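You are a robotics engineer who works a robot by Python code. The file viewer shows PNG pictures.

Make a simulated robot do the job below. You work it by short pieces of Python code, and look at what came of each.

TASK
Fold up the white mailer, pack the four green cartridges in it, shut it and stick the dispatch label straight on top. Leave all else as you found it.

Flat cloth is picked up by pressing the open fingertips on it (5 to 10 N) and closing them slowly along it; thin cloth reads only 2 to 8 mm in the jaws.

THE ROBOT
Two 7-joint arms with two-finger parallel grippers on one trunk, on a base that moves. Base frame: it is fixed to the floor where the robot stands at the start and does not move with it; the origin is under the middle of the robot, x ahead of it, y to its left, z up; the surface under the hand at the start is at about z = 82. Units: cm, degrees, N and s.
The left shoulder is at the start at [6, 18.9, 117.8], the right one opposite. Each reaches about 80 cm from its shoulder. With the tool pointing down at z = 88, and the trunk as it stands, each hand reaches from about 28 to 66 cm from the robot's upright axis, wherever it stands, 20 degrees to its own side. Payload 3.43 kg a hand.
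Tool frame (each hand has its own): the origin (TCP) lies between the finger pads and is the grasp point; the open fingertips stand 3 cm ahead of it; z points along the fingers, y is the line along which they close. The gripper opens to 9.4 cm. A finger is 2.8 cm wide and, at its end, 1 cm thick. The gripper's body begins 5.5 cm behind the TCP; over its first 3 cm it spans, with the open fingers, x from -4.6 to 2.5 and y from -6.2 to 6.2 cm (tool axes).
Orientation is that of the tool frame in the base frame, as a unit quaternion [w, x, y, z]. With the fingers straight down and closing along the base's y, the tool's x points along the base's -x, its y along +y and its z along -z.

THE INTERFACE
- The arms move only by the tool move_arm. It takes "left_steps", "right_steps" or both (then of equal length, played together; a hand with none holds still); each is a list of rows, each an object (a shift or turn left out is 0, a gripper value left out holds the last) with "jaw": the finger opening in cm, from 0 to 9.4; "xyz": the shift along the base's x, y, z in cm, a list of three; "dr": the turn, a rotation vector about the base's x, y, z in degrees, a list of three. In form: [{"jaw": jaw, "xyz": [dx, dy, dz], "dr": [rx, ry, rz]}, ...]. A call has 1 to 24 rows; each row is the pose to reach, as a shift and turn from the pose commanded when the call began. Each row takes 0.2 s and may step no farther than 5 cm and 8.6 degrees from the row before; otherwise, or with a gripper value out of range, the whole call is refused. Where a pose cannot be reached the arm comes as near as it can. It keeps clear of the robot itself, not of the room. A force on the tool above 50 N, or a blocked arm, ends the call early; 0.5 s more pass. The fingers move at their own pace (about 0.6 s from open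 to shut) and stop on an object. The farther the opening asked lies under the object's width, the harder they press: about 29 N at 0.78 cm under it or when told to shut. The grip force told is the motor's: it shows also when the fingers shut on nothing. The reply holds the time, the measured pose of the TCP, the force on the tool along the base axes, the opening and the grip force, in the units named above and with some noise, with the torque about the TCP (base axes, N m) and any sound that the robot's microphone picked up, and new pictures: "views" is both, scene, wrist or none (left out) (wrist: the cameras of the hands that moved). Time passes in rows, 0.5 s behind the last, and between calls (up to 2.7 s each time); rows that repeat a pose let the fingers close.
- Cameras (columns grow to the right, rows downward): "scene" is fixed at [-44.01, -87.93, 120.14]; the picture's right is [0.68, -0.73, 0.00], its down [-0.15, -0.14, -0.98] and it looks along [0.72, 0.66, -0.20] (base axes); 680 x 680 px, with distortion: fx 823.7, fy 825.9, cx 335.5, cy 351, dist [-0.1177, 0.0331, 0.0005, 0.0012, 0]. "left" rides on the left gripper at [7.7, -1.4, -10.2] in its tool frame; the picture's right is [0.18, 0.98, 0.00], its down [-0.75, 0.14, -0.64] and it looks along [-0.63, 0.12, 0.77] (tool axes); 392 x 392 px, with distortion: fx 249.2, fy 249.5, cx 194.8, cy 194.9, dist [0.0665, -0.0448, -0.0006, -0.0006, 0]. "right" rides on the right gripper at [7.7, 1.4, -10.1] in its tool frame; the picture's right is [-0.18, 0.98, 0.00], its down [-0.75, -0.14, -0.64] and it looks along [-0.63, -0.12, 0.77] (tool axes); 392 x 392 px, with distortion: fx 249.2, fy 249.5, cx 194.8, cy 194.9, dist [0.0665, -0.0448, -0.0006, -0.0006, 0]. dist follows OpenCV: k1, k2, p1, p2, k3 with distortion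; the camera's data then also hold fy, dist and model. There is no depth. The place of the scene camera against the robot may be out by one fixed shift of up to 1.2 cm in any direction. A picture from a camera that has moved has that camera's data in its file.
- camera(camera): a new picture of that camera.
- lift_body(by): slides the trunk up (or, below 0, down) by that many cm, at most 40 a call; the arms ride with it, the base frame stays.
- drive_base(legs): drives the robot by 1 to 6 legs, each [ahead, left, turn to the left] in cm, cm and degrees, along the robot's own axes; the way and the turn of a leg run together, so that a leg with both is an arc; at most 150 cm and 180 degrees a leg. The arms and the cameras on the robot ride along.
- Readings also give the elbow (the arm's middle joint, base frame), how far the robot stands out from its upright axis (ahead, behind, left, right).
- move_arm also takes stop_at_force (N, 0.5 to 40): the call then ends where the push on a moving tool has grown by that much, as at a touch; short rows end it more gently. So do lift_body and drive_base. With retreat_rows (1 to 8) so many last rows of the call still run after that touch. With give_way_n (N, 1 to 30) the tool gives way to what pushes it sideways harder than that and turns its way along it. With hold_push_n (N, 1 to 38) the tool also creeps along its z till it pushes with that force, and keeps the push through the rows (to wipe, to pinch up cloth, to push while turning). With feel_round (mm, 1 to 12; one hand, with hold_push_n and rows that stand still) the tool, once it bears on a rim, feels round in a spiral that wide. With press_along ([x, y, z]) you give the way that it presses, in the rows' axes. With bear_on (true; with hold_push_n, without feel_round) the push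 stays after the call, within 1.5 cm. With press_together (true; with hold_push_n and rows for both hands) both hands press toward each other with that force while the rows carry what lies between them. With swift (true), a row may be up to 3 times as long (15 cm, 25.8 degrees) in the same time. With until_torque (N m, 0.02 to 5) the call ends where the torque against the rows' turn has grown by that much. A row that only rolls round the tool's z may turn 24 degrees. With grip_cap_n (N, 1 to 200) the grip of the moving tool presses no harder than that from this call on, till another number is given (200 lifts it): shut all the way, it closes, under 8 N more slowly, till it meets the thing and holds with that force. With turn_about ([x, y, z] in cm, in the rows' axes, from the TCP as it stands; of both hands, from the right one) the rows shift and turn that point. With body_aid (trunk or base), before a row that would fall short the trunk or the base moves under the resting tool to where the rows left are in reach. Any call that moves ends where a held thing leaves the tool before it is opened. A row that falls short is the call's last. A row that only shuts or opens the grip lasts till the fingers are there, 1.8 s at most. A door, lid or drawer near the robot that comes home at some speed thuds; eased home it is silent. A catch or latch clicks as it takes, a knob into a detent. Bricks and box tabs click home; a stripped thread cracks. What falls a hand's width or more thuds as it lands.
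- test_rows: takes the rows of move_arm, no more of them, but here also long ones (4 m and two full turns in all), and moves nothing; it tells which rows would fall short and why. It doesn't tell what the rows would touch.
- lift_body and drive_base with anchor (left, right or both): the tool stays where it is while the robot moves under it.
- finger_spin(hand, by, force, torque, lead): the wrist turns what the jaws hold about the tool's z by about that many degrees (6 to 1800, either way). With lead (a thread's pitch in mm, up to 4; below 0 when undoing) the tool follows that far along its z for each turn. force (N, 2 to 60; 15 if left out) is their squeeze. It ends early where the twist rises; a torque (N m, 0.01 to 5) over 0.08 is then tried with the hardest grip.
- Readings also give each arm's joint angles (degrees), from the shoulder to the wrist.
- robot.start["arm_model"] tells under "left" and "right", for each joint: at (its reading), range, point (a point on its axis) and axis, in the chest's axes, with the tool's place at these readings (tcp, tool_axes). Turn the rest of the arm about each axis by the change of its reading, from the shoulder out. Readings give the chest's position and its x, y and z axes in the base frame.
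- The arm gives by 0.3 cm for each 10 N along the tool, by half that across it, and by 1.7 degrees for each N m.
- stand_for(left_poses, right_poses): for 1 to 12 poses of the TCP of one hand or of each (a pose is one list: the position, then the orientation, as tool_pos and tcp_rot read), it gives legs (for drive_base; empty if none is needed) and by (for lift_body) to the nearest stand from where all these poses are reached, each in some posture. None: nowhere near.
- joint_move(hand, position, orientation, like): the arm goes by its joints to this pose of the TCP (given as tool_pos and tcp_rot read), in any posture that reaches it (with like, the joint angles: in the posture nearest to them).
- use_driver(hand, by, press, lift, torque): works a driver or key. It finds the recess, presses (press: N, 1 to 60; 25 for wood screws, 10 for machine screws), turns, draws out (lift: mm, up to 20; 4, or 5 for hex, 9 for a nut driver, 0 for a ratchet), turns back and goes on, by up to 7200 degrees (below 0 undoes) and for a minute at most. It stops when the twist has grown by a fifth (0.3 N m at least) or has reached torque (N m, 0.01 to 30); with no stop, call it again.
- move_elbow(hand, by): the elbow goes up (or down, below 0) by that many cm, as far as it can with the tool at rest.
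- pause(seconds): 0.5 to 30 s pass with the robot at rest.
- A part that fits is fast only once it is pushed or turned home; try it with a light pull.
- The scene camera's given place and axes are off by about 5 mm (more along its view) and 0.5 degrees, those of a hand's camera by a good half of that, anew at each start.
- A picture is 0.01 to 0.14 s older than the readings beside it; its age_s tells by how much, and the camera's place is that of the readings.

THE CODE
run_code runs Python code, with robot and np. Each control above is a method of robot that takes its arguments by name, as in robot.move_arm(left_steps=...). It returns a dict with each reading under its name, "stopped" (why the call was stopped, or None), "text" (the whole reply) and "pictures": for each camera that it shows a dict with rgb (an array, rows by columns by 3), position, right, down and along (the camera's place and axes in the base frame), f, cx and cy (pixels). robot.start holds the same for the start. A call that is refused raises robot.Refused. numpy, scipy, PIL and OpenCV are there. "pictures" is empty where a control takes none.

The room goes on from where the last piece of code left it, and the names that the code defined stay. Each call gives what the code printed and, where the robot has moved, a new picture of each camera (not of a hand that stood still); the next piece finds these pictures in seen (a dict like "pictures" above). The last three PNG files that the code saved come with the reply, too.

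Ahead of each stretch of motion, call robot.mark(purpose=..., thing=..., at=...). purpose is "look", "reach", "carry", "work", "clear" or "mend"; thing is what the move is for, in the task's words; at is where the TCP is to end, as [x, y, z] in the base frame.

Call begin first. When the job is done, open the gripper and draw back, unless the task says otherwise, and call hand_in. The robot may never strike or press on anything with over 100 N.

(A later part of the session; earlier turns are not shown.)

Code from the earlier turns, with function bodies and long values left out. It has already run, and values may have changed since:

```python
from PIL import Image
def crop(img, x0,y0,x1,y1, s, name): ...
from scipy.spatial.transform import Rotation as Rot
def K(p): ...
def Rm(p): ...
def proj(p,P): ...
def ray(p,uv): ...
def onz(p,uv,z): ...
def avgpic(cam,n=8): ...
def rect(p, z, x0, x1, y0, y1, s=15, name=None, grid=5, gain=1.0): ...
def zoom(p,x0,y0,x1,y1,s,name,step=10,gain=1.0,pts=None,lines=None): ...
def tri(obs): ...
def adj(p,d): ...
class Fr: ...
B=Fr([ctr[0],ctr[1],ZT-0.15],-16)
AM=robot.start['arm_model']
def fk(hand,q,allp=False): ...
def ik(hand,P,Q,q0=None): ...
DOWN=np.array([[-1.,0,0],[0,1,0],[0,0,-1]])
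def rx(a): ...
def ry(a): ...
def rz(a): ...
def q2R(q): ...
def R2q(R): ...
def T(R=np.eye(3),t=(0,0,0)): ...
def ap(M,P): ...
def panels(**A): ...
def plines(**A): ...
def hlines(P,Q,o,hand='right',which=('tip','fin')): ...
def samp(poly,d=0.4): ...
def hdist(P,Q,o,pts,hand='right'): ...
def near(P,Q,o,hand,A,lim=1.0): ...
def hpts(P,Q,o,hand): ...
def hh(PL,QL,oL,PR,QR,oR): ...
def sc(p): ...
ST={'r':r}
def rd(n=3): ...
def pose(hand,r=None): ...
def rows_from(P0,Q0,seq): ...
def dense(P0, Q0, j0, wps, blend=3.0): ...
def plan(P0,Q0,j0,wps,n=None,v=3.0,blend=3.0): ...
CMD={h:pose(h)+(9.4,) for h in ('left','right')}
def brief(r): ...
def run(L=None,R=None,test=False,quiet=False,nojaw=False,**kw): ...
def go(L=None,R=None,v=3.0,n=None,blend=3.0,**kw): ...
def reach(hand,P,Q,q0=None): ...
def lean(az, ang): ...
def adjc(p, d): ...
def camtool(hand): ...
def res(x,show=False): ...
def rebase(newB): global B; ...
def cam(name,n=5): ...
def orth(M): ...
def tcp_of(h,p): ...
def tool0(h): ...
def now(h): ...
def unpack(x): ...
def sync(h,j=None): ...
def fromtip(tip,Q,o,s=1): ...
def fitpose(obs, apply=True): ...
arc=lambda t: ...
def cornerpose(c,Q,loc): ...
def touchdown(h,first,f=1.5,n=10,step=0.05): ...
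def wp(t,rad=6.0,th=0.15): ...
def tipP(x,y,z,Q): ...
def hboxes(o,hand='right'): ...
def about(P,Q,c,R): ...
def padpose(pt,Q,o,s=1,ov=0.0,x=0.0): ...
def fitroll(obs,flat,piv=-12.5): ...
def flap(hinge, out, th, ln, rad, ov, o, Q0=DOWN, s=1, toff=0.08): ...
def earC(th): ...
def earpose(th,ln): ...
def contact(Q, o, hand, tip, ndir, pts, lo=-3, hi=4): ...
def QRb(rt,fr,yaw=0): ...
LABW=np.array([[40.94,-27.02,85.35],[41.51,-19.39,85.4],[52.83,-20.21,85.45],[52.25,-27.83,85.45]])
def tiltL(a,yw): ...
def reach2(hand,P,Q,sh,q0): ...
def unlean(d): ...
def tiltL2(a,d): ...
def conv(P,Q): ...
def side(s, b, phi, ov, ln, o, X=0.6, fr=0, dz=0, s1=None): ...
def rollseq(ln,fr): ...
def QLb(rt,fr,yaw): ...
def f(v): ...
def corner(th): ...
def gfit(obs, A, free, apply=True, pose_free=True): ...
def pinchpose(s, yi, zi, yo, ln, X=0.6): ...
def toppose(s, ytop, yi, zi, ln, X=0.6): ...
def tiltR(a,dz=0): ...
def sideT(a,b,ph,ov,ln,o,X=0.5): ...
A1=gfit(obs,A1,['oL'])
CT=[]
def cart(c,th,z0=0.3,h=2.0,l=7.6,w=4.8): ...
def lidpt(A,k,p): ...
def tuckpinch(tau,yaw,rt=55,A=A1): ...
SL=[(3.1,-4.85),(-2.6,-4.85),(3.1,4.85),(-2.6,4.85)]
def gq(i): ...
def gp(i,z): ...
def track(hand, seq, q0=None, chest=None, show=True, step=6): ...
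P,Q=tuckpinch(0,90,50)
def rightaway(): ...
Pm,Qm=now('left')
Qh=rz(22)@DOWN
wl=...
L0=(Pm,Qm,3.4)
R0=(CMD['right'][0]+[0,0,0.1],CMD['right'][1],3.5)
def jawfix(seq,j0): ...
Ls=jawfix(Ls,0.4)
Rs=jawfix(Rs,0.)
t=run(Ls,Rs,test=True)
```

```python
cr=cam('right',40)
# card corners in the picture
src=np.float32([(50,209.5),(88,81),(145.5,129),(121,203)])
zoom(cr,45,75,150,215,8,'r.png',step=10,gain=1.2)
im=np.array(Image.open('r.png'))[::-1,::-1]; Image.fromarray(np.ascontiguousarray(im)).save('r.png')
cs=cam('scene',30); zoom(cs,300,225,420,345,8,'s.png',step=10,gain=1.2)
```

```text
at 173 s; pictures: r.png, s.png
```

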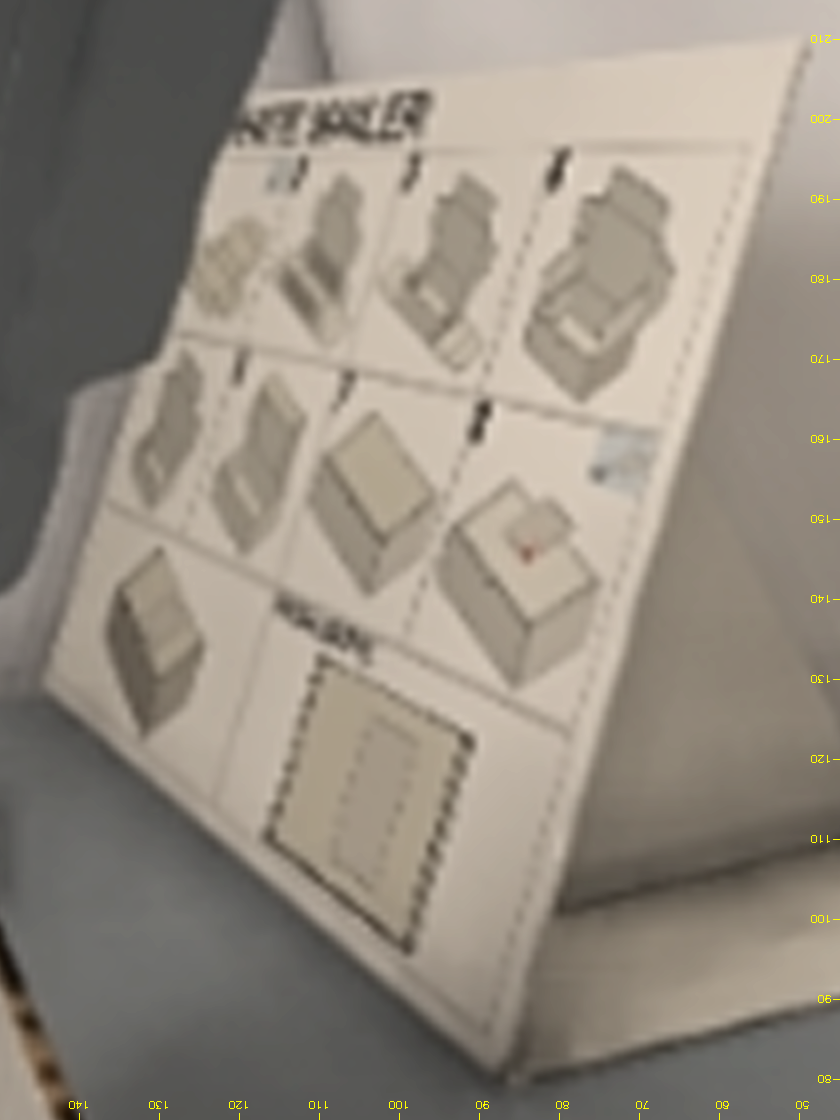

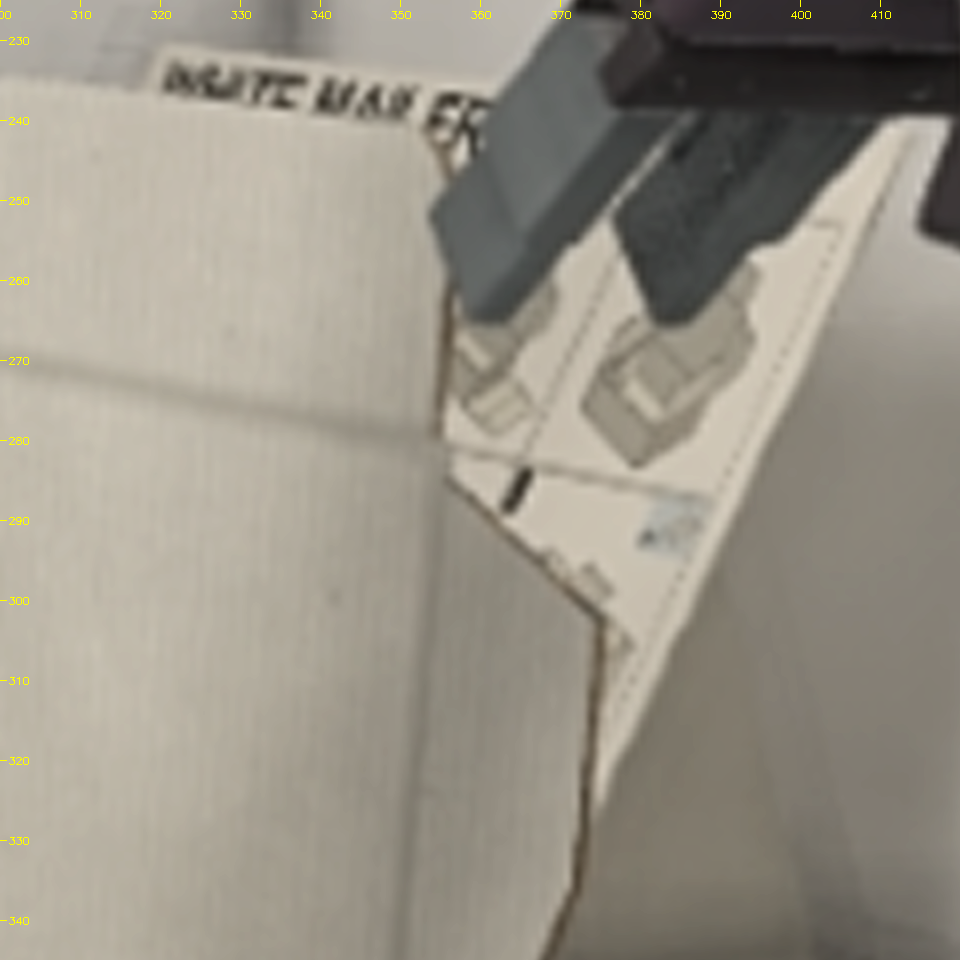

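```python
def carry_path(i):
    x,y=SL[i]; Qm_=rz((CT[i][1]+90)*0.45)@DOWN; c=CT[i][0]
    mid=np.array([min(c[0],0)+0.35*max(c[0],0)-0.5,max(26,0.55*c[1]+7)])
    return [(gp(i,5.0),gq(i),None),(tipP(mid[0],mid[1],9.0,Qm_),Qm_,None),(tipP(-0.5,17,10.0,DOWN),DOWN,None),(tipP(0.5*x,max(y,2.5)+2,9.8,DOWN),DOWN,None),(tipP(x,y,7.0 if y>0 else 5.5,DOWN),DOWN,None),(tipP(x,y,0.72,DOWN),DOWN,None)]
def chk(seq,hand='left',lim=0.6,A=None,j=8.0):
    for p in seq:
        s=[s for s in near(p[0],p[1],p[2] if p[2] is not None else j,hand,A or A1,lim) if 'table' not in s and 'base' not in s]
        if s: print((p[0]+p[1]@[0,0,3]).round(1),s)
def dense_of(seq,k=3):
    out=[]
    for a,b in zip(seq[:-1],seq[1:]):
        for u in np.arange(k)/k: out.append((a[0]*(1-u)+b[0]*u,a[1] if u<0.5 else b[1],b[2]))
    return out+[seq[-1]]
def pack(i,n=20):
    P,Q,_=CMD['left']
    Ls=[(P,Q,7.2)]+[(a,b,7.2) for a,b,_ in plan(P,Q,7.2,carry_path(i),n=n,blend=2.0)]
    chk([(a,b,7.8) for a,b,_ in dense_of(Ls)])
    t=run(L=Ls,test=True)
    if 'every row' not in t['text']: return None
    robot.mark(purpose='carry',thing='green cartridge %d into the white mailer'%(i+1),at=list(B.w(Ls[-1][0])))
    return run(L=Ls)
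r=pack(0)
cl=cam('left',5); zoom(cl,0,0,392,260,3,'l.png',step=20,gain=1.5,lines=[cart(s_,90,0.15) for s_ in SL]+plines(**A1)[:1])
```

```text
every row is in reach
t=178.0 stopped=None
 left P=[ 2.98 -4.79  3.77] z=[ 0.    0.02 -1.  ] y=[-0.    1.    0.02] F=[ 0.53 -2.03  3.3 ] T=[0.05 0.11 0.04] open=7.88 grip=28.1
 right P=[  6.57 -23.34  29.76] z=[-0.05  0.77 -0.64] y=[-1.   -0.01  0.07] F=[-0.63  0.04 -0.3 ] T=[-0.03  0.    0.01] open=3.48 grip=0.1
 left joints allow a turn about the tool's z of: [210.0, -130.0] | stops so far: 1, the hardest at 72 N
at 178 s; pictures: scene, left, l.png
```

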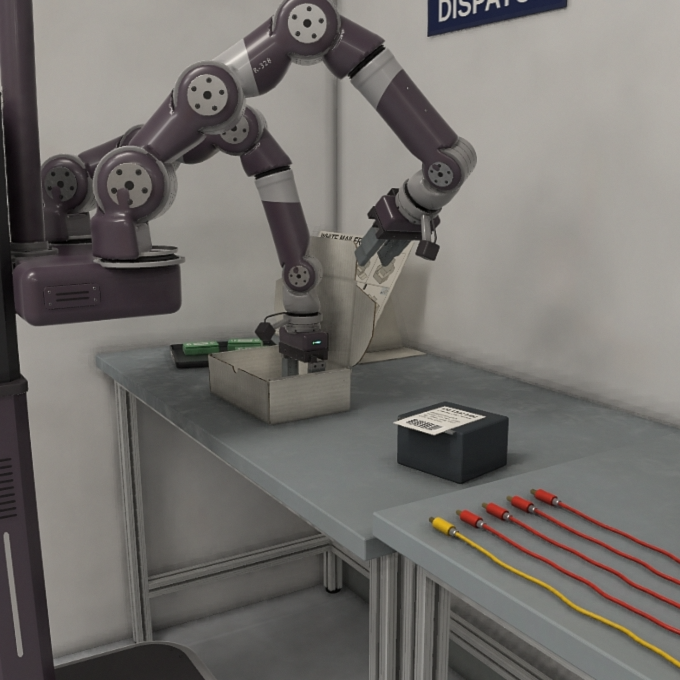

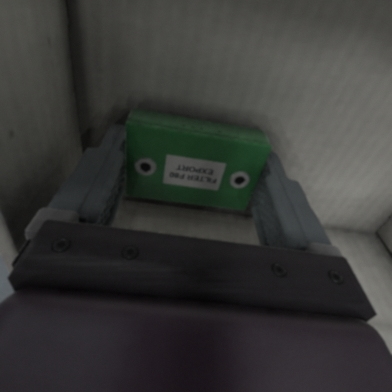

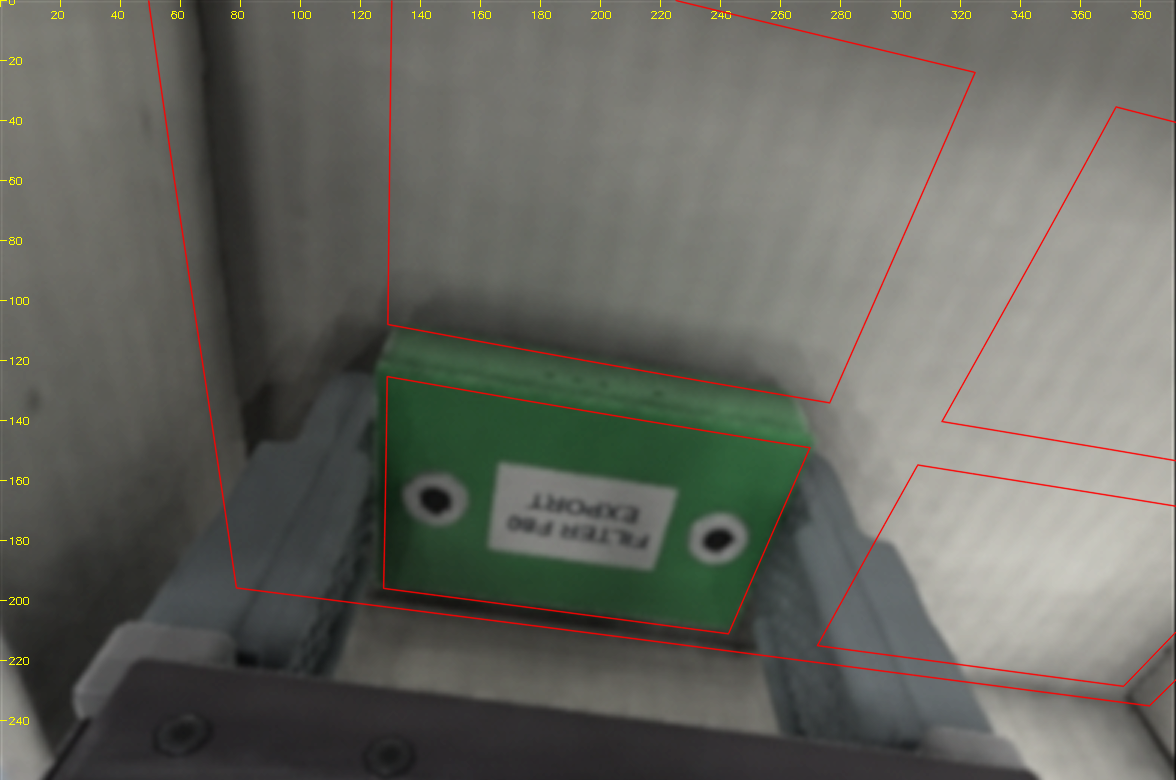

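```python
SL=[(3.1,-4.85),(-2.8,-4.85),(3.1,4.95),(-2.8,4.95)]
def fetch(i,prev,n=20):
    P,Q,_=CMD['left']; x,y=SL[prev]; c=CT[i][0]; Qm_=rz((CT[i][1]+90)*0.45)@DOWN
    mid=np.array([min(c[0],0)+0.35*max(c[0],0)-0.5,max(26,0.55*c[1]+7)])
    w=[(tipP(x,y,5.5 if y<0 else 7,DOWN),DOWN,8.6),(tipP(0.5*x,max(y,2.5)+2,9.3,DOWN),DOWN,8.6),(tipP(-0.5,17,9.6,DOWN),DOWN,9.1),(tipP(mid[0],mid[1],8.6,Qm_),Qm_,9.1),(gp(i,5.5),gq(i),9.1),(gp(i,0.9),gq(i),9.1)]
    Ls=[(P,Q,8.6)]+[(a,b,8.6 if o<8.9 else 9.1) for a,b,o in plan(P,Q,8.6,w,n=n,blend=2.0)]
    chk(dense_of(Ls))
    t=run(L=Ls,test=True)
    if 'every row' not in t['text']: return None
    robot.mark(purpose='reach',thing='green cartridge %d'%(i+1),at=list(B.w(Ls[-1][0])))
    return run(L=Ls)
r=fetch(1,0,21)
cl=cam('left',5); zoom(cl,0,0,392,260,2.5,'l.png',step=20,gain=1.5,lines=[cart(*c) for c in CT[1:]])
```

```text
every row is in reach
t=183.8 stopped=None
 left P=[ 4.66 46.13  3.93] z=[-0.02 -0.   -1.  ] y=[-0.97  0.26  0.01] F=[0.19 0.46 1.3 ] T=[-0.01  0.01 -0.04] open=9.10 grip=0.1
 right P=[  6.6  -23.26  29.75] z=[-0.05  0.76 -0.64] y=[-1.   -0.01  0.07] F=[0.14 0.24 0.3 ] T=[ 0.01  0.01 -0.03] open=3.48 grip=0.1
 left joints allow a turn about the tool's z of: [210.0, -130.0] | stops so far: 1, the hardest at 72 N
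at 184 s; pictures: scene, left, l.png
```

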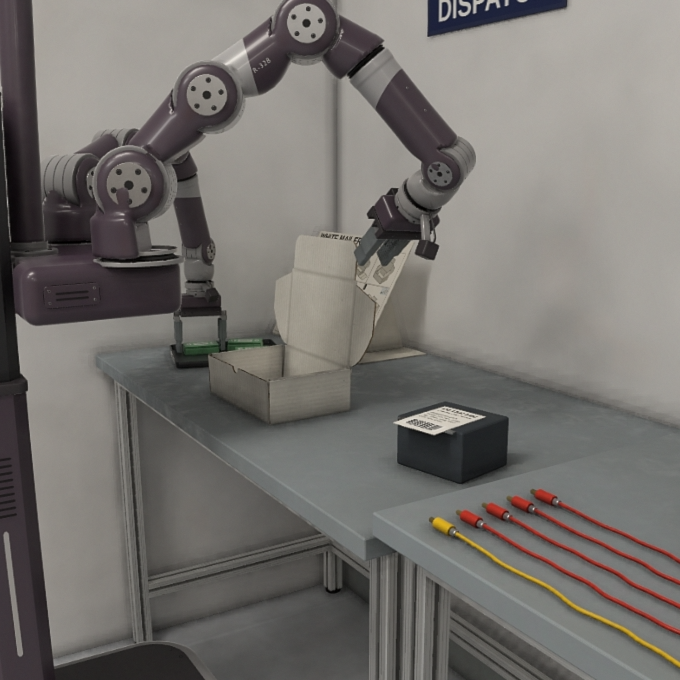

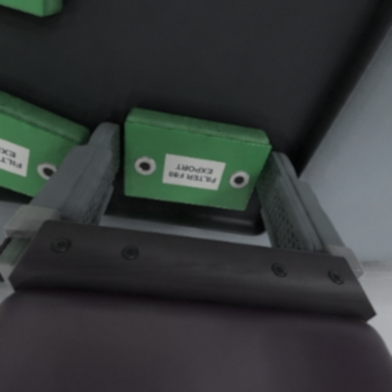

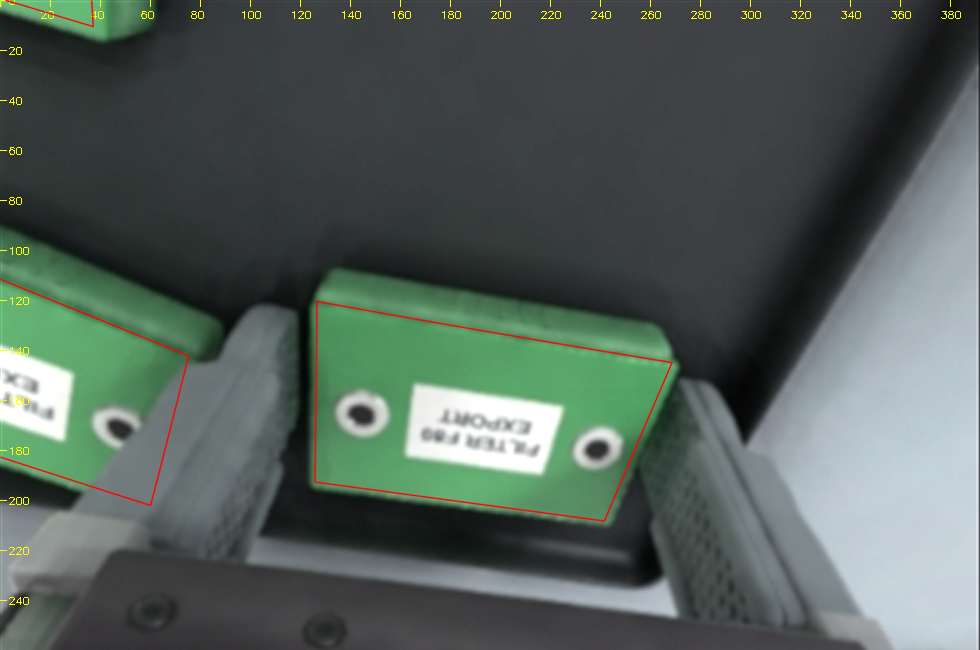

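```python
_cp=carry_path
def carry_path(i):
    w=_cp(i); zf=now('left')[0][2]-3-0.05
    w[-1]=(tipP(*SL[i],zf,DOWN),DOWN,None); return w
r=pack(1,22)
cl=cam('left',5); zoom(cl,0,0,392,260,2.5,'l.png',step=20,gain=1.5,lines=[cart(s_,90,0.15) for s_ in SL]+plines(**A1)[:1])
```

```text
every row is in reach
t=189.7 stopped=None
 left P=[-2.92 -4.73  3.8 ] z=[ 0.    0.02 -1.  ] y=[-0.    1.    0.02] F=[-0.05  0.19  0.1 ] T=[-0.   -0.03  0.01] open=7.91 grip=28.2
 right P=[  6.56 -23.4   29.89] z=[-0.05  0.77 -0.64] y=[-1.   -0.01  0.07] F=[0.28 0.9  0.5 ] T=[ 0.02 -0.05 -0.01] open=3.48 grip=0.0
 left joints allow a turn about the tool's z of: [220.0, -120.0] | stops so far: 1, the hardest at 72 N
at 190 s; pictures: scene, left, l.png
```

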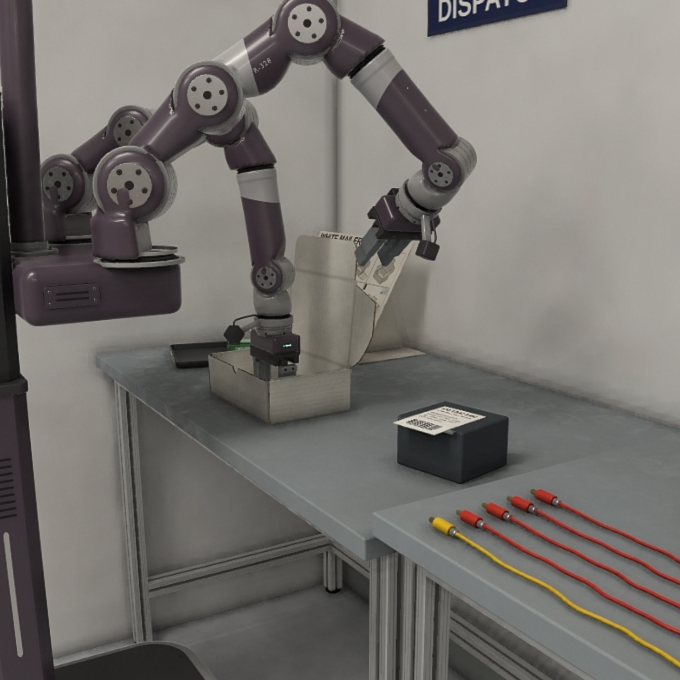

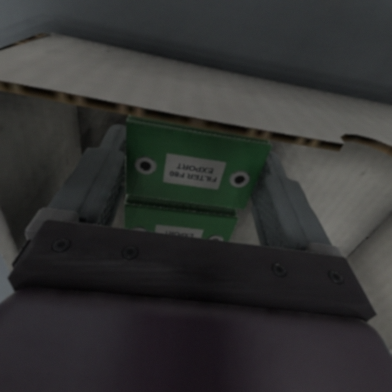

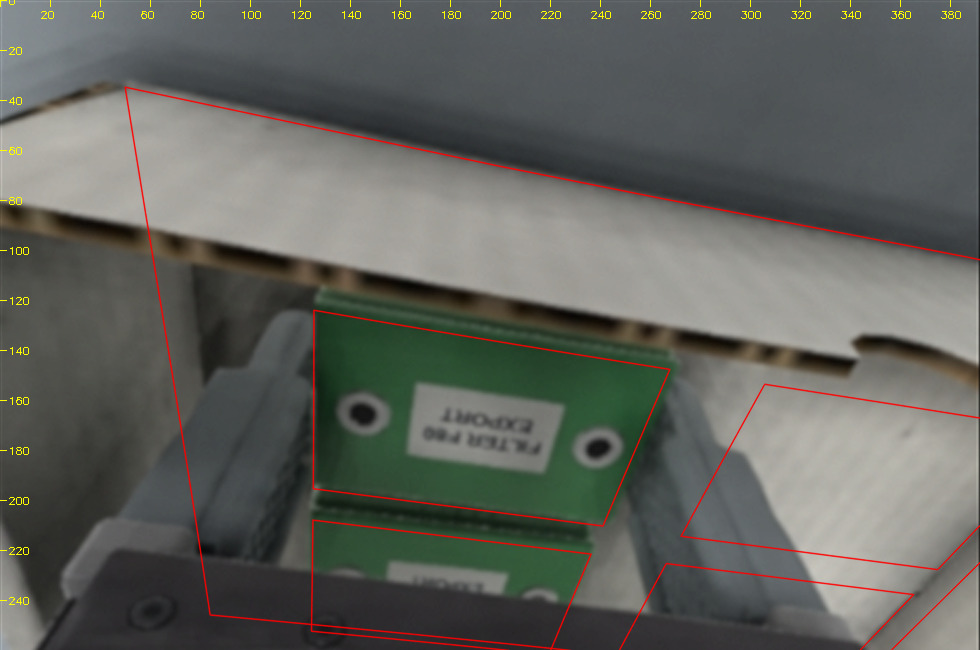

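```python
r=fetch(2,1,21)
cl=cam('left',5); zoom(cl,0,0,392,260,2.5,'l.png',step=20,gain=1.5,lines=[cart(*c) for c in CT[2:]])
```

```text
every row is in reach
t=195.3 stopped=None
 left P=[12.62 34.67  3.91] z=[-0.01  0.   -1.  ] y=[-0.93  0.36  0.01] F=[-0.15  0.58 -0.6 ] T=[ 0.04 -0.04  0.  ] open=9.09 grip=0.1
 right P=[  6.63 -23.37  29.76] z=[-0.05  0.76 -0.64] y=[-1.   -0.01  0.07] F=[ 0.09  0.44 -0.6 ] T=[-0.03 -0.02 -0.01] open=3.48 grip=0.0
 left joints allow a turn about the tool's z of: [220.0, -120.0] | stops so far: 1, the hardest at 72 N
at 195 s; pictures: scene, left, l.png
```

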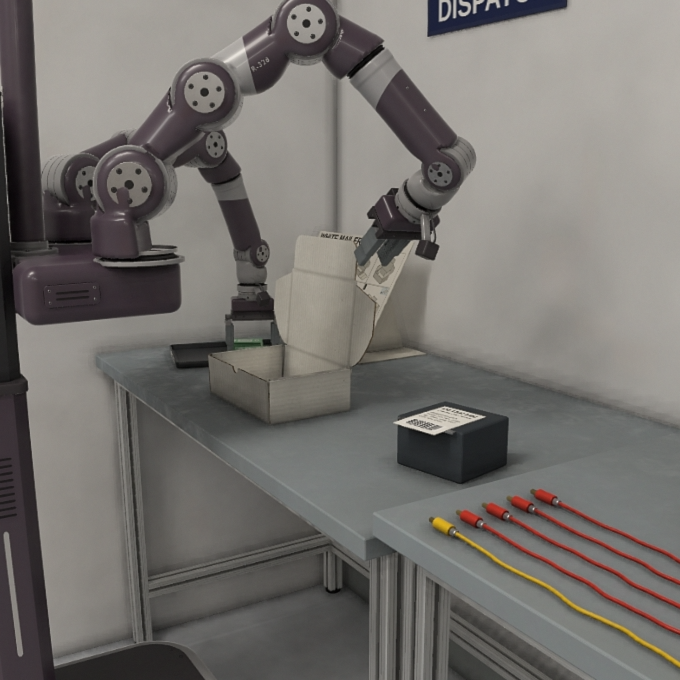

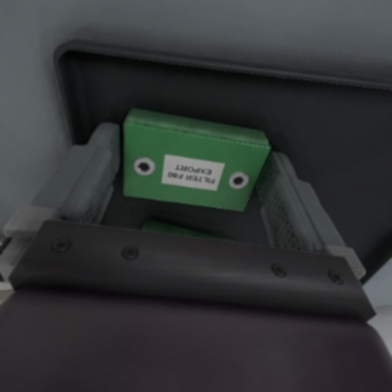

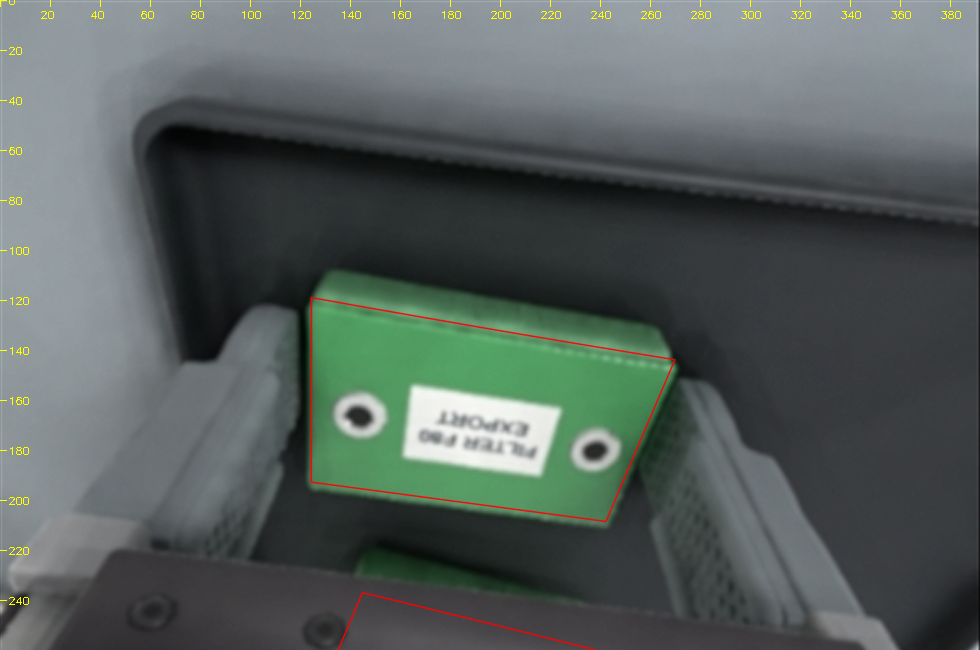

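```python
r=pack(2,19)
cl=cam('left',5); zoom(cl,0,0,392,260,2.5,'l.png',step=20,gain=1.5,lines=[cart(s_,90,0.15) for s_ in SL]+plines(**A1)[:1])
```

```text
every row is in reach
t=199.9 stopped=None
 left P=[3.01 4.85 3.77] z=[ 0.    0.01 -1.  ] y=[-0.    1.    0.01] F=[ 0.54 -0.89  2.  ] T=[-0.09  0.03  0.01] open=7.86 grip=28.3
 right P=[  6.68 -23.56  29.75] z=[-0.05  0.77 -0.64] y=[-1.   -0.01  0.07] F=[-0.18 -0.88 -0.4 ] T=[-0.03 -0.02 -0.03] open=3.48 grip=0.0
 left joints allow a turn about the tool's z of: [200.0, -140.0] | stops so far: 1, the hardest at 72 N
at 200 s; pictures: scene, left, l.png
```

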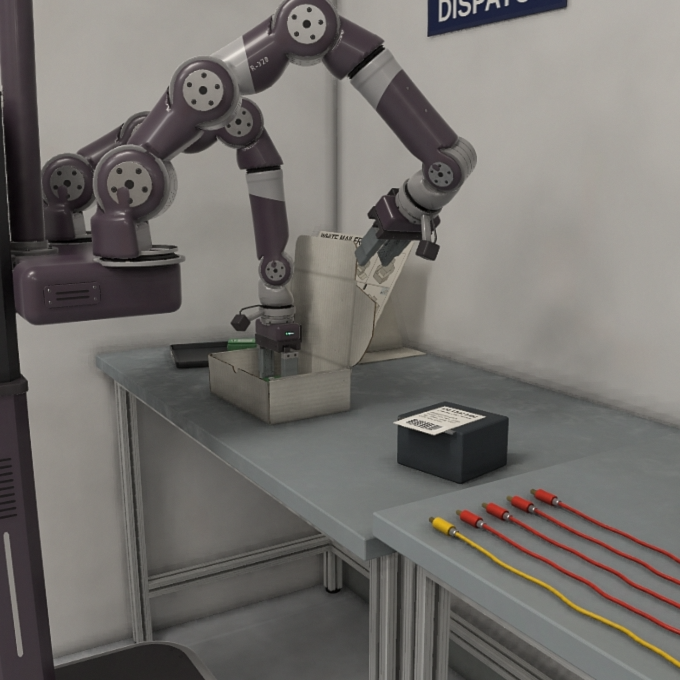

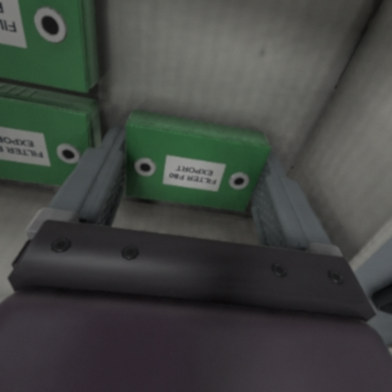

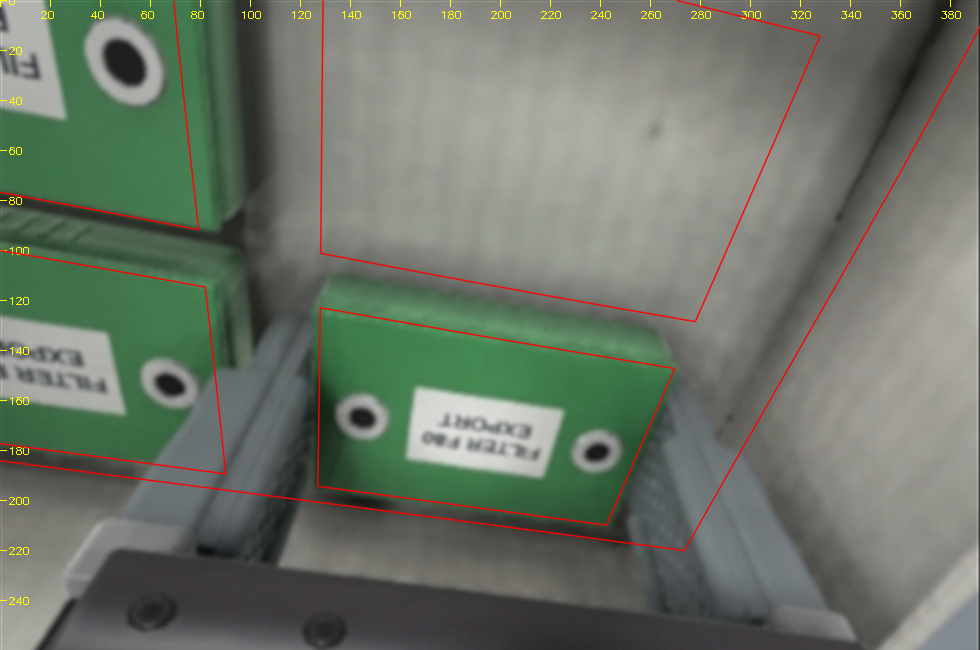

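```python
SL[3]=(-2.7,5.1)
r=fetch(3,2,21)
cl=cam('left',5); zoom(cl,0,0,392,260,2.5,'l.png',step=20,gain=1.5,lines=[cart(*c) for c in CT[3:]])
print(robot.camera(camera='left').get('text','')[:200])
```

```text
[2.2 6.2 8.1] ['tip-sL 0.6', 'tip-iL 0.6']
every row is in reach
t=204.9 stopped=None
 left P=[15.14 43.88  3.95] z=[-0.02  0.01 -1.  ] y=[-0.84  0.54  0.02] F=[-0.51  0.38  0.  ] T=[ 0.03 -0.02 -0.02] open=9.08 grip=0.1
 right P=[  6.75 -23.41  29.85] z=[-0.05  0.76 -0.64] y=[-1.   -0.01  0.07] F=[ 0.44 -0.5  -0.1 ] T=[-0.    0.01  0.  ] open=3.48 grip=0.2
 left joints allow a turn about the tool's z of: [200.0, -140.0] | stops so far: 1, the hardest at 72 N
taken
at 205 s; pictures: scene, left, l.png
```

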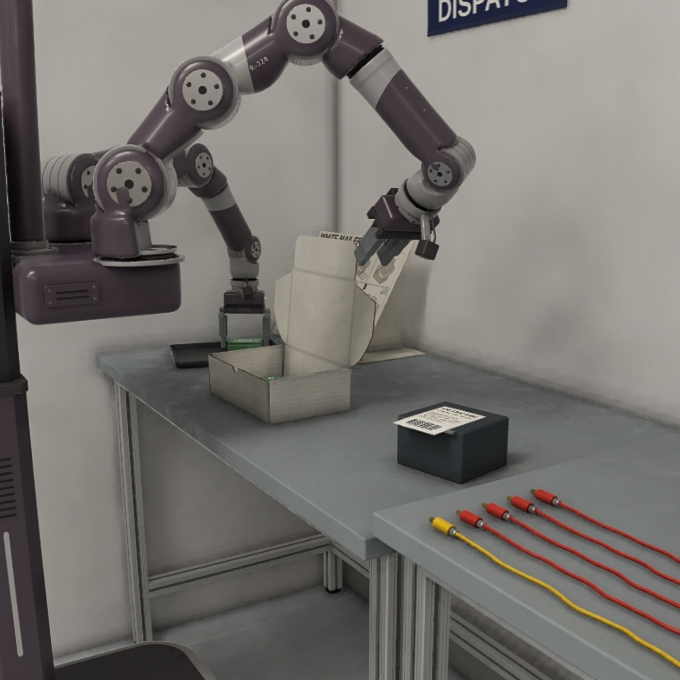

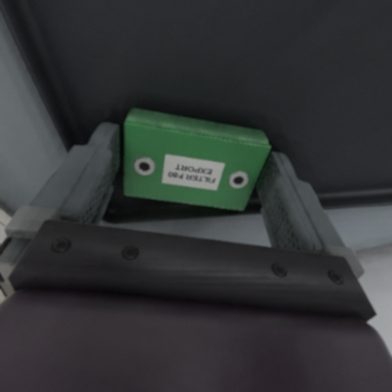

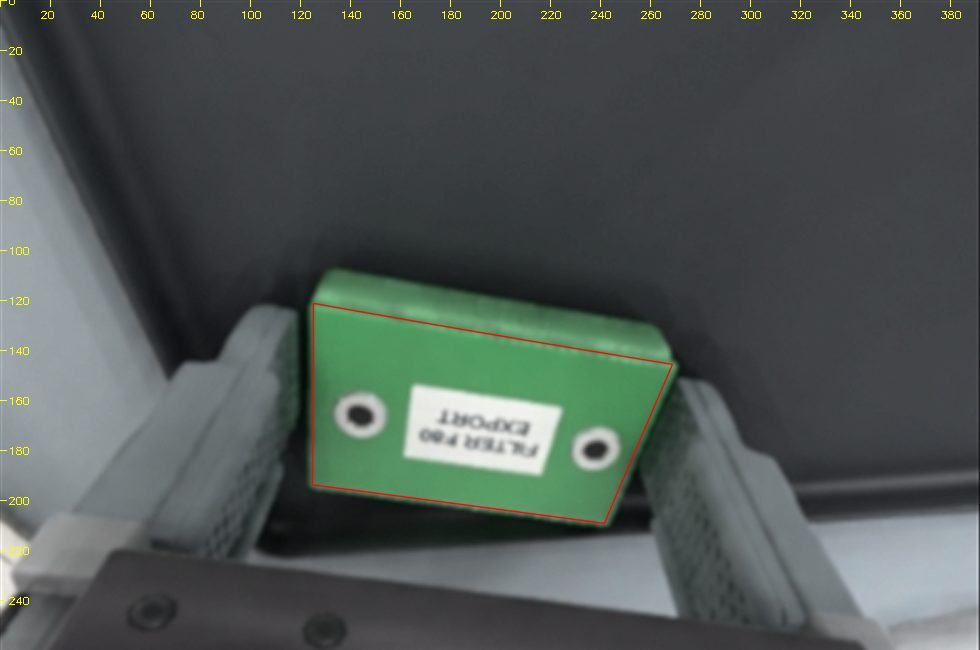

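```python
_cp2=carry_path
def carry_path(i):
    w=_cp2(i); x,y=SL[i]
    w[3]=(tipP(0.8*x,y+0.9,9.9,DOWN),DOWN,None); w[4]=(tipP(x,y,7.6,DOWN),DOWN,None); return w
r=pack(3,21)
cl=cam('left',5); zoom(cl,0,0,392,260,2.5,'l.png',step=20,gain=1.5,lines=[cart(s_,90,0.15) for s_ in SL]+plines(**A1)[:1])
```

```text
every row is in reach
t=210.6 stopped=None
 left P=[-2.72  5.18  3.77] z=[-0.    0.02 -1.  ] y=[-0.    1.    0.02] F=[ 1.19 -0.2  -0.7 ] T=[0.04 0.02 0.02] open=7.89 grip=28.7
 right P=[  6.71 -23.52  29.79] z=[-0.05  0.77 -0.64] y=[-1.   -0.01  0.07] F=[-0.63  0.04 -1.  ] T=[ 0.01  0.   -0.01] open=3.48 grip=0.0
 left joints allow a turn about the tool's z of: [360.0, -140.0] | stops so far: 1, the hardest at 72 N
at 211 s; pictures: scene, left, l.png
```

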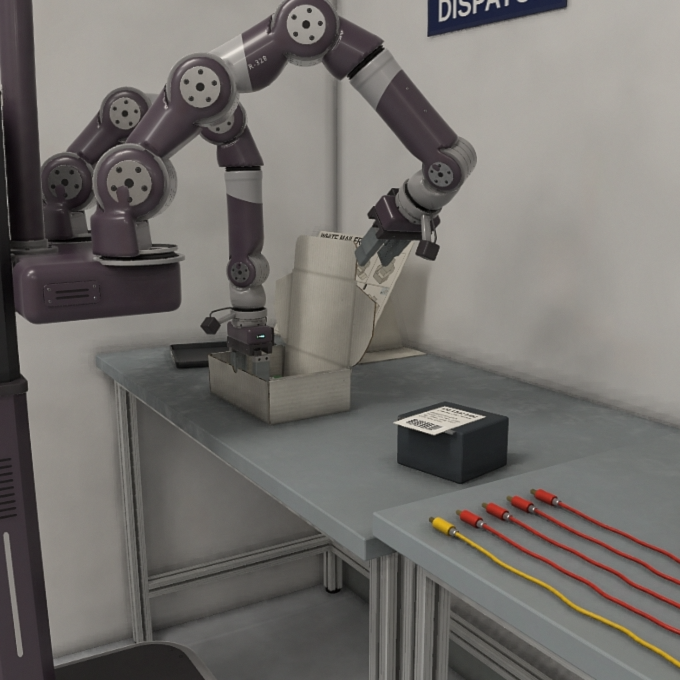

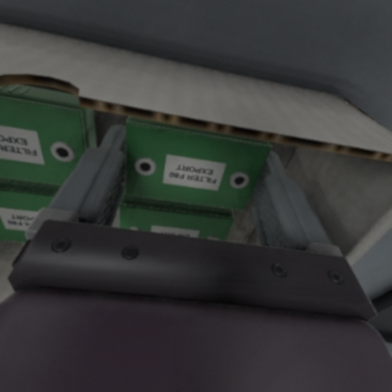

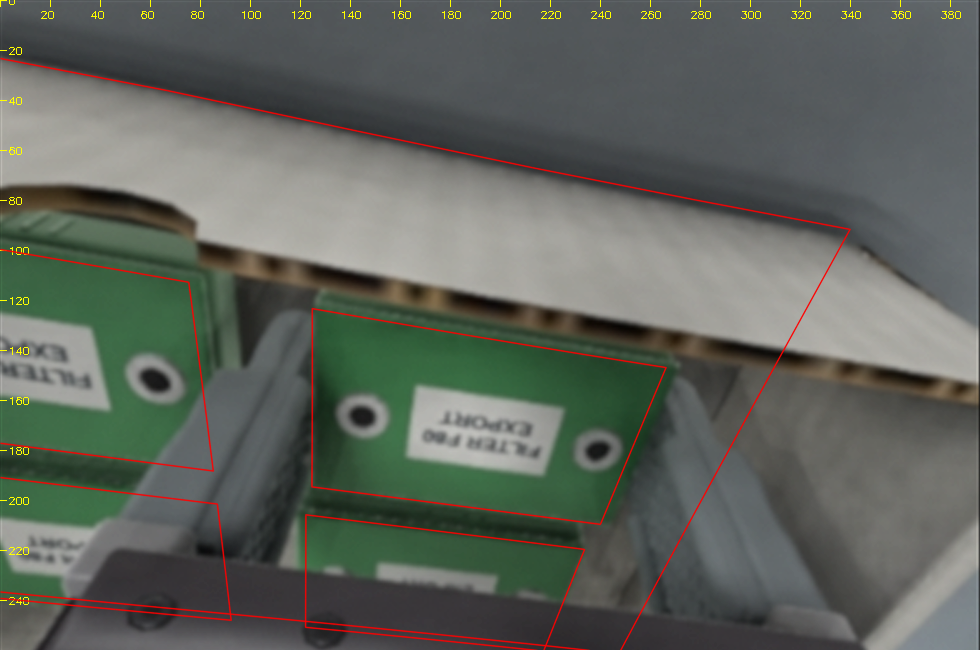

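```python
def lidA(lam,delta=0,tau=0,K=None):
    K=(86 if lam>=86 else min(90,86+(86-lam)*0.4)) if K is None else K
    return dict(A1,K=K,lid=(180-lam)-(180-K) if False else K-lam+ (180-2*K),dL=delta,dR=delta,tuck=tau) 
# lam: elevation of the lid seen from the robot's side (90 upright, 0 shut, >90 leaning back)
def lidA(lam,delta=0,tau=0,K=None):
    K=float(np.clip(86+(94-lam)*0.4,86,89.5)) if K is None else K
    return dict(A1,K=K,lid=(180-lam)-K,dL=delta,dR=delta,tuck=tau)
def flappinch(s,lam,delta,e=5.0,d=11.3,back=0.,gam=0.,K=None):
    panels(**lidA(lam,delta,K=K)); M=panels.fr['dL' if s>0 else 'dR']
    ex=M[:3,0]; dd=-s*M[:3,1]; g=np.radians(gam)
    z=-dd*np.cos(g)-ex*np.sin(g); x=ex*np.cos(g)-dd*np.sin(g); Q=np.c_[x,np.cross(z,x),z]
    return ap(M,[e,-s*d,0])-Q@[0,0,3.+back],Q
def tuckside(lam,tau,e=3.2,y=-9.2,back=0.,tilt=0.):
    panels(**lidA(lam,90,tau)); M=panels.fr['tuck']
    ex=M[:3,0]; g=np.radians(tilt); z=np.array([0,1.,0])*np.cos(g)+ex*np.sin(g); x=-ex*np.cos(g)+np.array([0,1.,0])*np.sin(g); Q=np.c_[x,np.cross(z,x),z]
    return ap(M,[e,y,0])-Q@[0,0,3.+back],Q
def interp(a,b,n):
    rv=Rot.from_matrix(b[1]@a[1].T).as_rotvec()
    return [(a[0]+(b[0]-a[0])*u,Rot.from_rotvec(rv*u).as_matrix()@a[1]) for u in np.arange(1,n+1)/n]
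LABB=B.l(LABW); print(LABB)
ln0=(LABB[0]+LABB[1])/2; lf0=(LABB[2]+LABB[3])/2; ld=(lf0-ln0)/np.linalg.norm(lf0-ln0); lyaw=np.degrees(np.arctan2(ld[1],ld[0])); print(ln0,lyaw)
def horiz(yaw,pitch,side_):
    z=rz(yaw)@np.array([np.cos(np.radians(pitch)),0,-np.sin(np.radians(pitch))]); x=rz(yaw)@np.array([0,side_*1.,0]); return np.c_[x,np.cross(z,x),z]
def flapseq(s): return [flappinch(s,94,0,back=4),flappinch(s,94,0)]+[flappinch(s,92,d_) for d_ in (30,60,93)]+[flappinch(s,l,93) for l in (75,60,42)]+[flappinch(s,42,93,back=5)]
def rightseq(sd):
    a=flapseq(-1); t0=tuckside(48,0,back=4); tt=[tuckside(48,0)]+[tuckside(l,t_) for l,t_ in ((45,30),(42,60),(36,90),(22,100))]+[tuckside(22,100,back=5)]
    Qp=horiz(lyaw,1,sd); Pp=ln0+ld*1.8-Qp@[0,0,3.]; Qd=horiz(0,12,sd); Pd=np.array([-3.9,0,9.6])-Qd@[0,0,3.]
    return a+interp(a[-1],t0,4)+tt+interp(tt[-1],(Pp-4*ld,Qp),4)+[(Pp,Qp)]+interp((Pp,Qp),(Pd+[0,0,2],Qd),3)+[(Pd,Qd),(Pd-Qd@[0,0,6.],Qd)]
def leftseq():
    a=flapseq(1); Qv=lean(90,15)@DOWN
    return a+interp(a[-1],(tipP(-3,3,16,Qv),Qv),3)+[(tipP(-5,0,7.5,Qv),Qv),(tipP(3,0,7.5,Qv),Qv)]
rg=np.array(AM['right']['range'])
import time; t0=time.time()
for cx,cy,cz,yw in [(-52,-12,40,0),(-55,-12,36,0),(-52,-5,40,-8),(-56,-18,36,0),(-48,-12,40,0)]:
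    o=[]
    for h,sq,q0 in (('left',leftseq(),[0,50,10,100,0,-30,0]),('right',rightseq(1),None),('right',rightseq(-1),None)):
        w,qs=track(h,sq,q0,chest=(cx,cy,cz,yw),show=False); qs=np.array(qs)
        o.append('%.2f'%w+str(np.minimum(qs-rg[:,0],rg[:,1]-qs).min(0).round(0).astype(int)))
    print(cx,cy,cz,yw,o,round(time.time()-t0))
```

```text
[[ -2.72 -49.58   7.32]
 [ -4.11 -42.06   7.37]
 [  7.05 -39.97   7.42]
 [  8.43 -47.49   7.42]]
[ -3.41 -45.82   7.35] 10.610450601784411
-52 -12 40 0 ['4.00[118  55  13  10   9   2  11]', '26.39[68  6  2  9  2  2  2]', '26.39[68  6  2  9  2  2  2]'] 4
-55 -12 36 0 ['6.04[119  53  12   9   5   2   5]', '25.89[71  2  2  2  2  2  2]', '25.89[67  2  2  2  2  2  2]'] 10
-52 -5 40 -8 ['2.80[117  51  14   8  13   2   8]', '29.01[69  7  2  2  2  2  2]', '29.01[69  7  2  2  2  2  2]'] 15
-56 -18 36 0 ['6.88[107   2   2  49  25   2  20]', '19.40[68 16  2  2  2  2  2]', '15.88[64 16  2  2  2  2  2]'] 21
-48 -12 40 0 ['2.53[115  50  14   7  14   2  18]', '25.84[63  2  2 20  2  2  2]', '26.22[63  2  2 20  2  2  2]'] 27
at 211 s; pictures: none, as the robot has not moved
```

```python
ch=(-52,-10,42,0)
print('left'); w,qs=track('left',leftseq(),[0,50,10,100,0,-30,0],chest=ch)
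print('right'); w,qs=track('right',rightseq(1),None,chest=ch)
m=AM['right']; print(m['at']); print(np.round(m['point'],1)); print(np.round(m['axis'],2)); print(m['tcp'],m['tool_axes'])
```

```text
left
[  7.  63. -12.  72.  -1.  53. -97.] 3.46
[  8.  68. -12.  69.  -1.  53. -97.] 2.61
[  7.  65. -12.  75.  -0.  53. -67.] 0.73
[  6.  62. -12.  79.  -0.  53. -35.] 0.0
[  3.  60. -11.  82.  -0.  51.   1.] 0.0
[  3.  46.  -2. 109.   4.  13.  -4.] 0.0
[  4.  43.   7. 122.  -5. -22.   5.] 0.0
[  5.  50.  21. 123.  -4. -62.   2.] 0.0
[  6.  43.  23. 133.  -5. -66.   1.] 0.0
[  3.  39.  12. 129. -13. -33.  12.] 0.0
[  2.  48.  -7. 124. -87. -11.  88.] 0.02
[   0.   55.  -12.  106. -152.  -34.  156.] 0.0
[  -4.   64.   -7.  105. -138.  -23.  144.] 0.0
[  -3.   75.  -13.   83. -154.  -37.  162.] 0.0
right
[  -7.   69.  -12.   58. -162.  -66.   90.] 5.81
[  -7.   72.  -12.   61. -162.  -60.   89.] 5.56
[  -9.   65.  -12.   77. -162.  -49.  118.] 4.98
[ -11.   63.  -12.   82. -162.  -47.  149.] 4.77
[ -13.   60.  -12.   88. -157.  -40.  170.] 6.73
[ -19.   53.  -12.  113. -149.   -6.  170.] 3.85
[ -29.   54.   -9.  120. -129.   18.  159.] 0.0
[ -35.   19.   74.   73. -135.   37.  170.] 0.01
[ -40.    8.   76.   83. -131.   39.  170.] 0.0
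[ -32.    0.   93.   77. -162.   53.  170.] 2.4
[ -33.   -3.   93.   76. -162.   53.  156.] 10.4
[ -35.   -5.   93.   77. -162.   53.  139.] 18.58
[ -37.   -9.   93.   80. -162.   53.  118.] 26.5
[ -41.   -5.   93.   75. -162.   53.  119.] 25.13
[ -42.   -3.   93.   76. -162.   53.   86.] 25.01
[ -42.    2.   93.   72. -162.   53.   52.] 25.1
[ -42.   11.   93.   65. -162.   53.   16.] 25.31
[ -42.   22.   93.   55. -162.   53.   -9.] 25.42
[ -38.   18.   93.   63. -162.   53.  -12.] 27.22
[ -27.   16.   93.   69. -162.   53.  -41.] 22.89
[ -14.   18.   93.   68. -162.   53.  -67.] 18.94
[  -1.   23.   93.   61. -162.   53.  -87.] 16.73
[  12.   34.   93.   42. -162.   53. -103.] 17.17
[  10.   48.   93.   22. -162.   53. -103.] 15.63
[  -7.   26.   93.   51. -162.   53.  -98.] 10.79
[ -30.   24.   93.   51. -149.   53.  -97.] 7.01
[ -53.   38.   93.   19. -116.   53. -117.] 3.52
[ -53.   46.   93.   11. -115.   53. -118.] 3.44
[ -60.   30.   93.   35. -111.   53. -112.] 5.41
[44.51, 17.78, 26.81, 103.43, -0.01, 31.98, -44.5]
[[  5.9 -18.9 -10. ]
 [  5.9 -18.9   0. ]
 [  9.3 -22.3  15.2]
 [ 19.  -31.8  24. ]
 [ 24.4 -37.1  18.6]
 [ 31.4 -43.9   3. ]
 [ 31.4 -43.9  -4. ]]
[[ 0.    0.   -1.  ]
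 [ 0.7   0.71  0.  ]
 [ 0.7   0.71  0.  ]
 [ 0.7   0.71  0.  ]
 [ 0.38 -0.37 -0.85]
 [ 0.7   0.71  0.  ]
 [ 0.   -0.   -1.  ]]
[31.38, -43.93, -17.54] [[-1.0, 0.0, -0.001], [0.0, 1.0, -0.0001], [0.001, -0.0001, -1.0]]
at 211 s; pictures: none, as the robot has not moved
```

```python
m=AM['right']; pt=np.array(m['point']); at=np.array(m['at'])
rad=lambda p:np.hypot(p[0]-pt[1][0],p[1]-pt[1][1])
v1=np.array([rad(pt[2]),pt[2][2]-pt[1][2]]); v2=np.array([rad(pt[3])-rad(pt[2]),pt[3][2]-pt[2][2]]); v3=np.array([rad(pt[5])-rad(pt[3]),pt[5][2]-pt[3][2]])
an=lambda v:np.degrees(np.arctan2(v[0],v[1])); LL=[np.linalg.norm(v) for v in (v1,v2,v3)]
OF=[an(v1)-at[1],an(v2)-at[1]-at[2],an(v3)-at[1:4].sum()]; LT=pt[5][2]-m['tcp'][2]; print(LL,OF,LT)
PIT=np.arange(40,230,2.)
def aik(hand,P,Q,chest):
    s=1 if hand=='left' else -1; Rc=rz(chest[3]); P=Rc.T@(np.array(P)-chest[:3]); Q=Rc.T@Q
    W=P-LT*Q[:,2]-np.array([5.9,s*18.9,0]); az=np.degrees(np.arctan2(W[1],W[0])); r_=np.hypot(W[0],W[1])
    a3=np.radians(PIT+OF[2]); x=r_-LL[2]*np.sin(a3); z=W[2]-LL[2]*np.cos(a3); D=np.hypot(x,z)
    c=(D**2-LL[0]**2-LL[1]**2)/(2*LL[0]*LL[1]); ok=np.abs(c)<=1; e=np.arccos(np.clip(c,-1,1))
    a1=np.degrees(np.arctan2(x,z)-np.arctan2(LL[1]*np.sin(e),LL[0]+LL[1]*np.cos(e)))
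    j2=a1-OF[0]; j3=a1+np.degrees(e)-OF[1]-j2; j4=PIT-j2-j3
    Ql=rz(-az)@Q; p=np.radians(PIT)
    # forearm frame: z along the forearm, y the pitch axis
    fz=np.c_[np.sin(p),0*p,np.cos(p)]; fx=np.c_[np.cos(p),0*p,-np.sin(p)]
    tz=Ql[:,2]; a=fx@tz; b=np.full_like(p,tz[1]); cc=fz@tz
    out=[]
    for sg in (1,-1):
        j6=sg*np.degrees(np.arccos(np.clip(cc,-1,1))); j5=np.degrees(np.arctan2(sg*b,sg*a))
        r5=np.radians(j5); y6=-np.sin(r5)[:,None]*fx+np.cos(r5)[:,None]*np.array([0,1.,0]); x6=np.cross(y6,tz)
        j7=np.degrees(np.arctan2(y6@Ql[:,0],x6@Ql[:,0]))
        q=np.c_[np.full_like(p,s*az),j2,j3,j4,-s*j5,j6,-s*j7]; out.append(q[ok])
    q=np.concatenate(out); mg=np.minimum(q-rg[:,0],rg[:,1]-q); mg[:,2]=np.minimum(20,rg[2,1]-q[:,2])
    return q,mg.min(1) if len(q) else np.array([])
def chestnow(): 
    r=ST['r']; return np.r_[B.l(r['chest position']),np.degrees(np.arctan2(r['chest axes'][0][1],r['chest axes'][0][0]))-B.a]
for h in ('left','right'):
    q,mg=aik(h,*now(h),chestnow()); j=np.array(ST['r'][h+'_joint angles']); print(j,q[np.abs(q-j).sum(1).argmin()].round(1))
print(chestnow())
```

```text
[np.float64(15.874759840703103), np.float64(16.246713646837456), np.float64(27.266701057092078)] [np.float64(-0.04119593741381422), np.float64(12.277840621716724), np.float64(-7.353395312695767)] 20.5
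[-27.7  43.3  37.8  97.3 -22.2   2.2  51.4] [-27.8  42.6  38.9  96.5 -17.    2.7  46.1]
[  27.7   38.2    9.7   91.2 -138.7  -77.6   39.4] [  27.7   34.3   17.6   86.1 -138.9  -78.4   40.1]
[-36.6    1.43  40.59  -1.4 ]
at 211 s; pictures: none, as the robot has not moved
```

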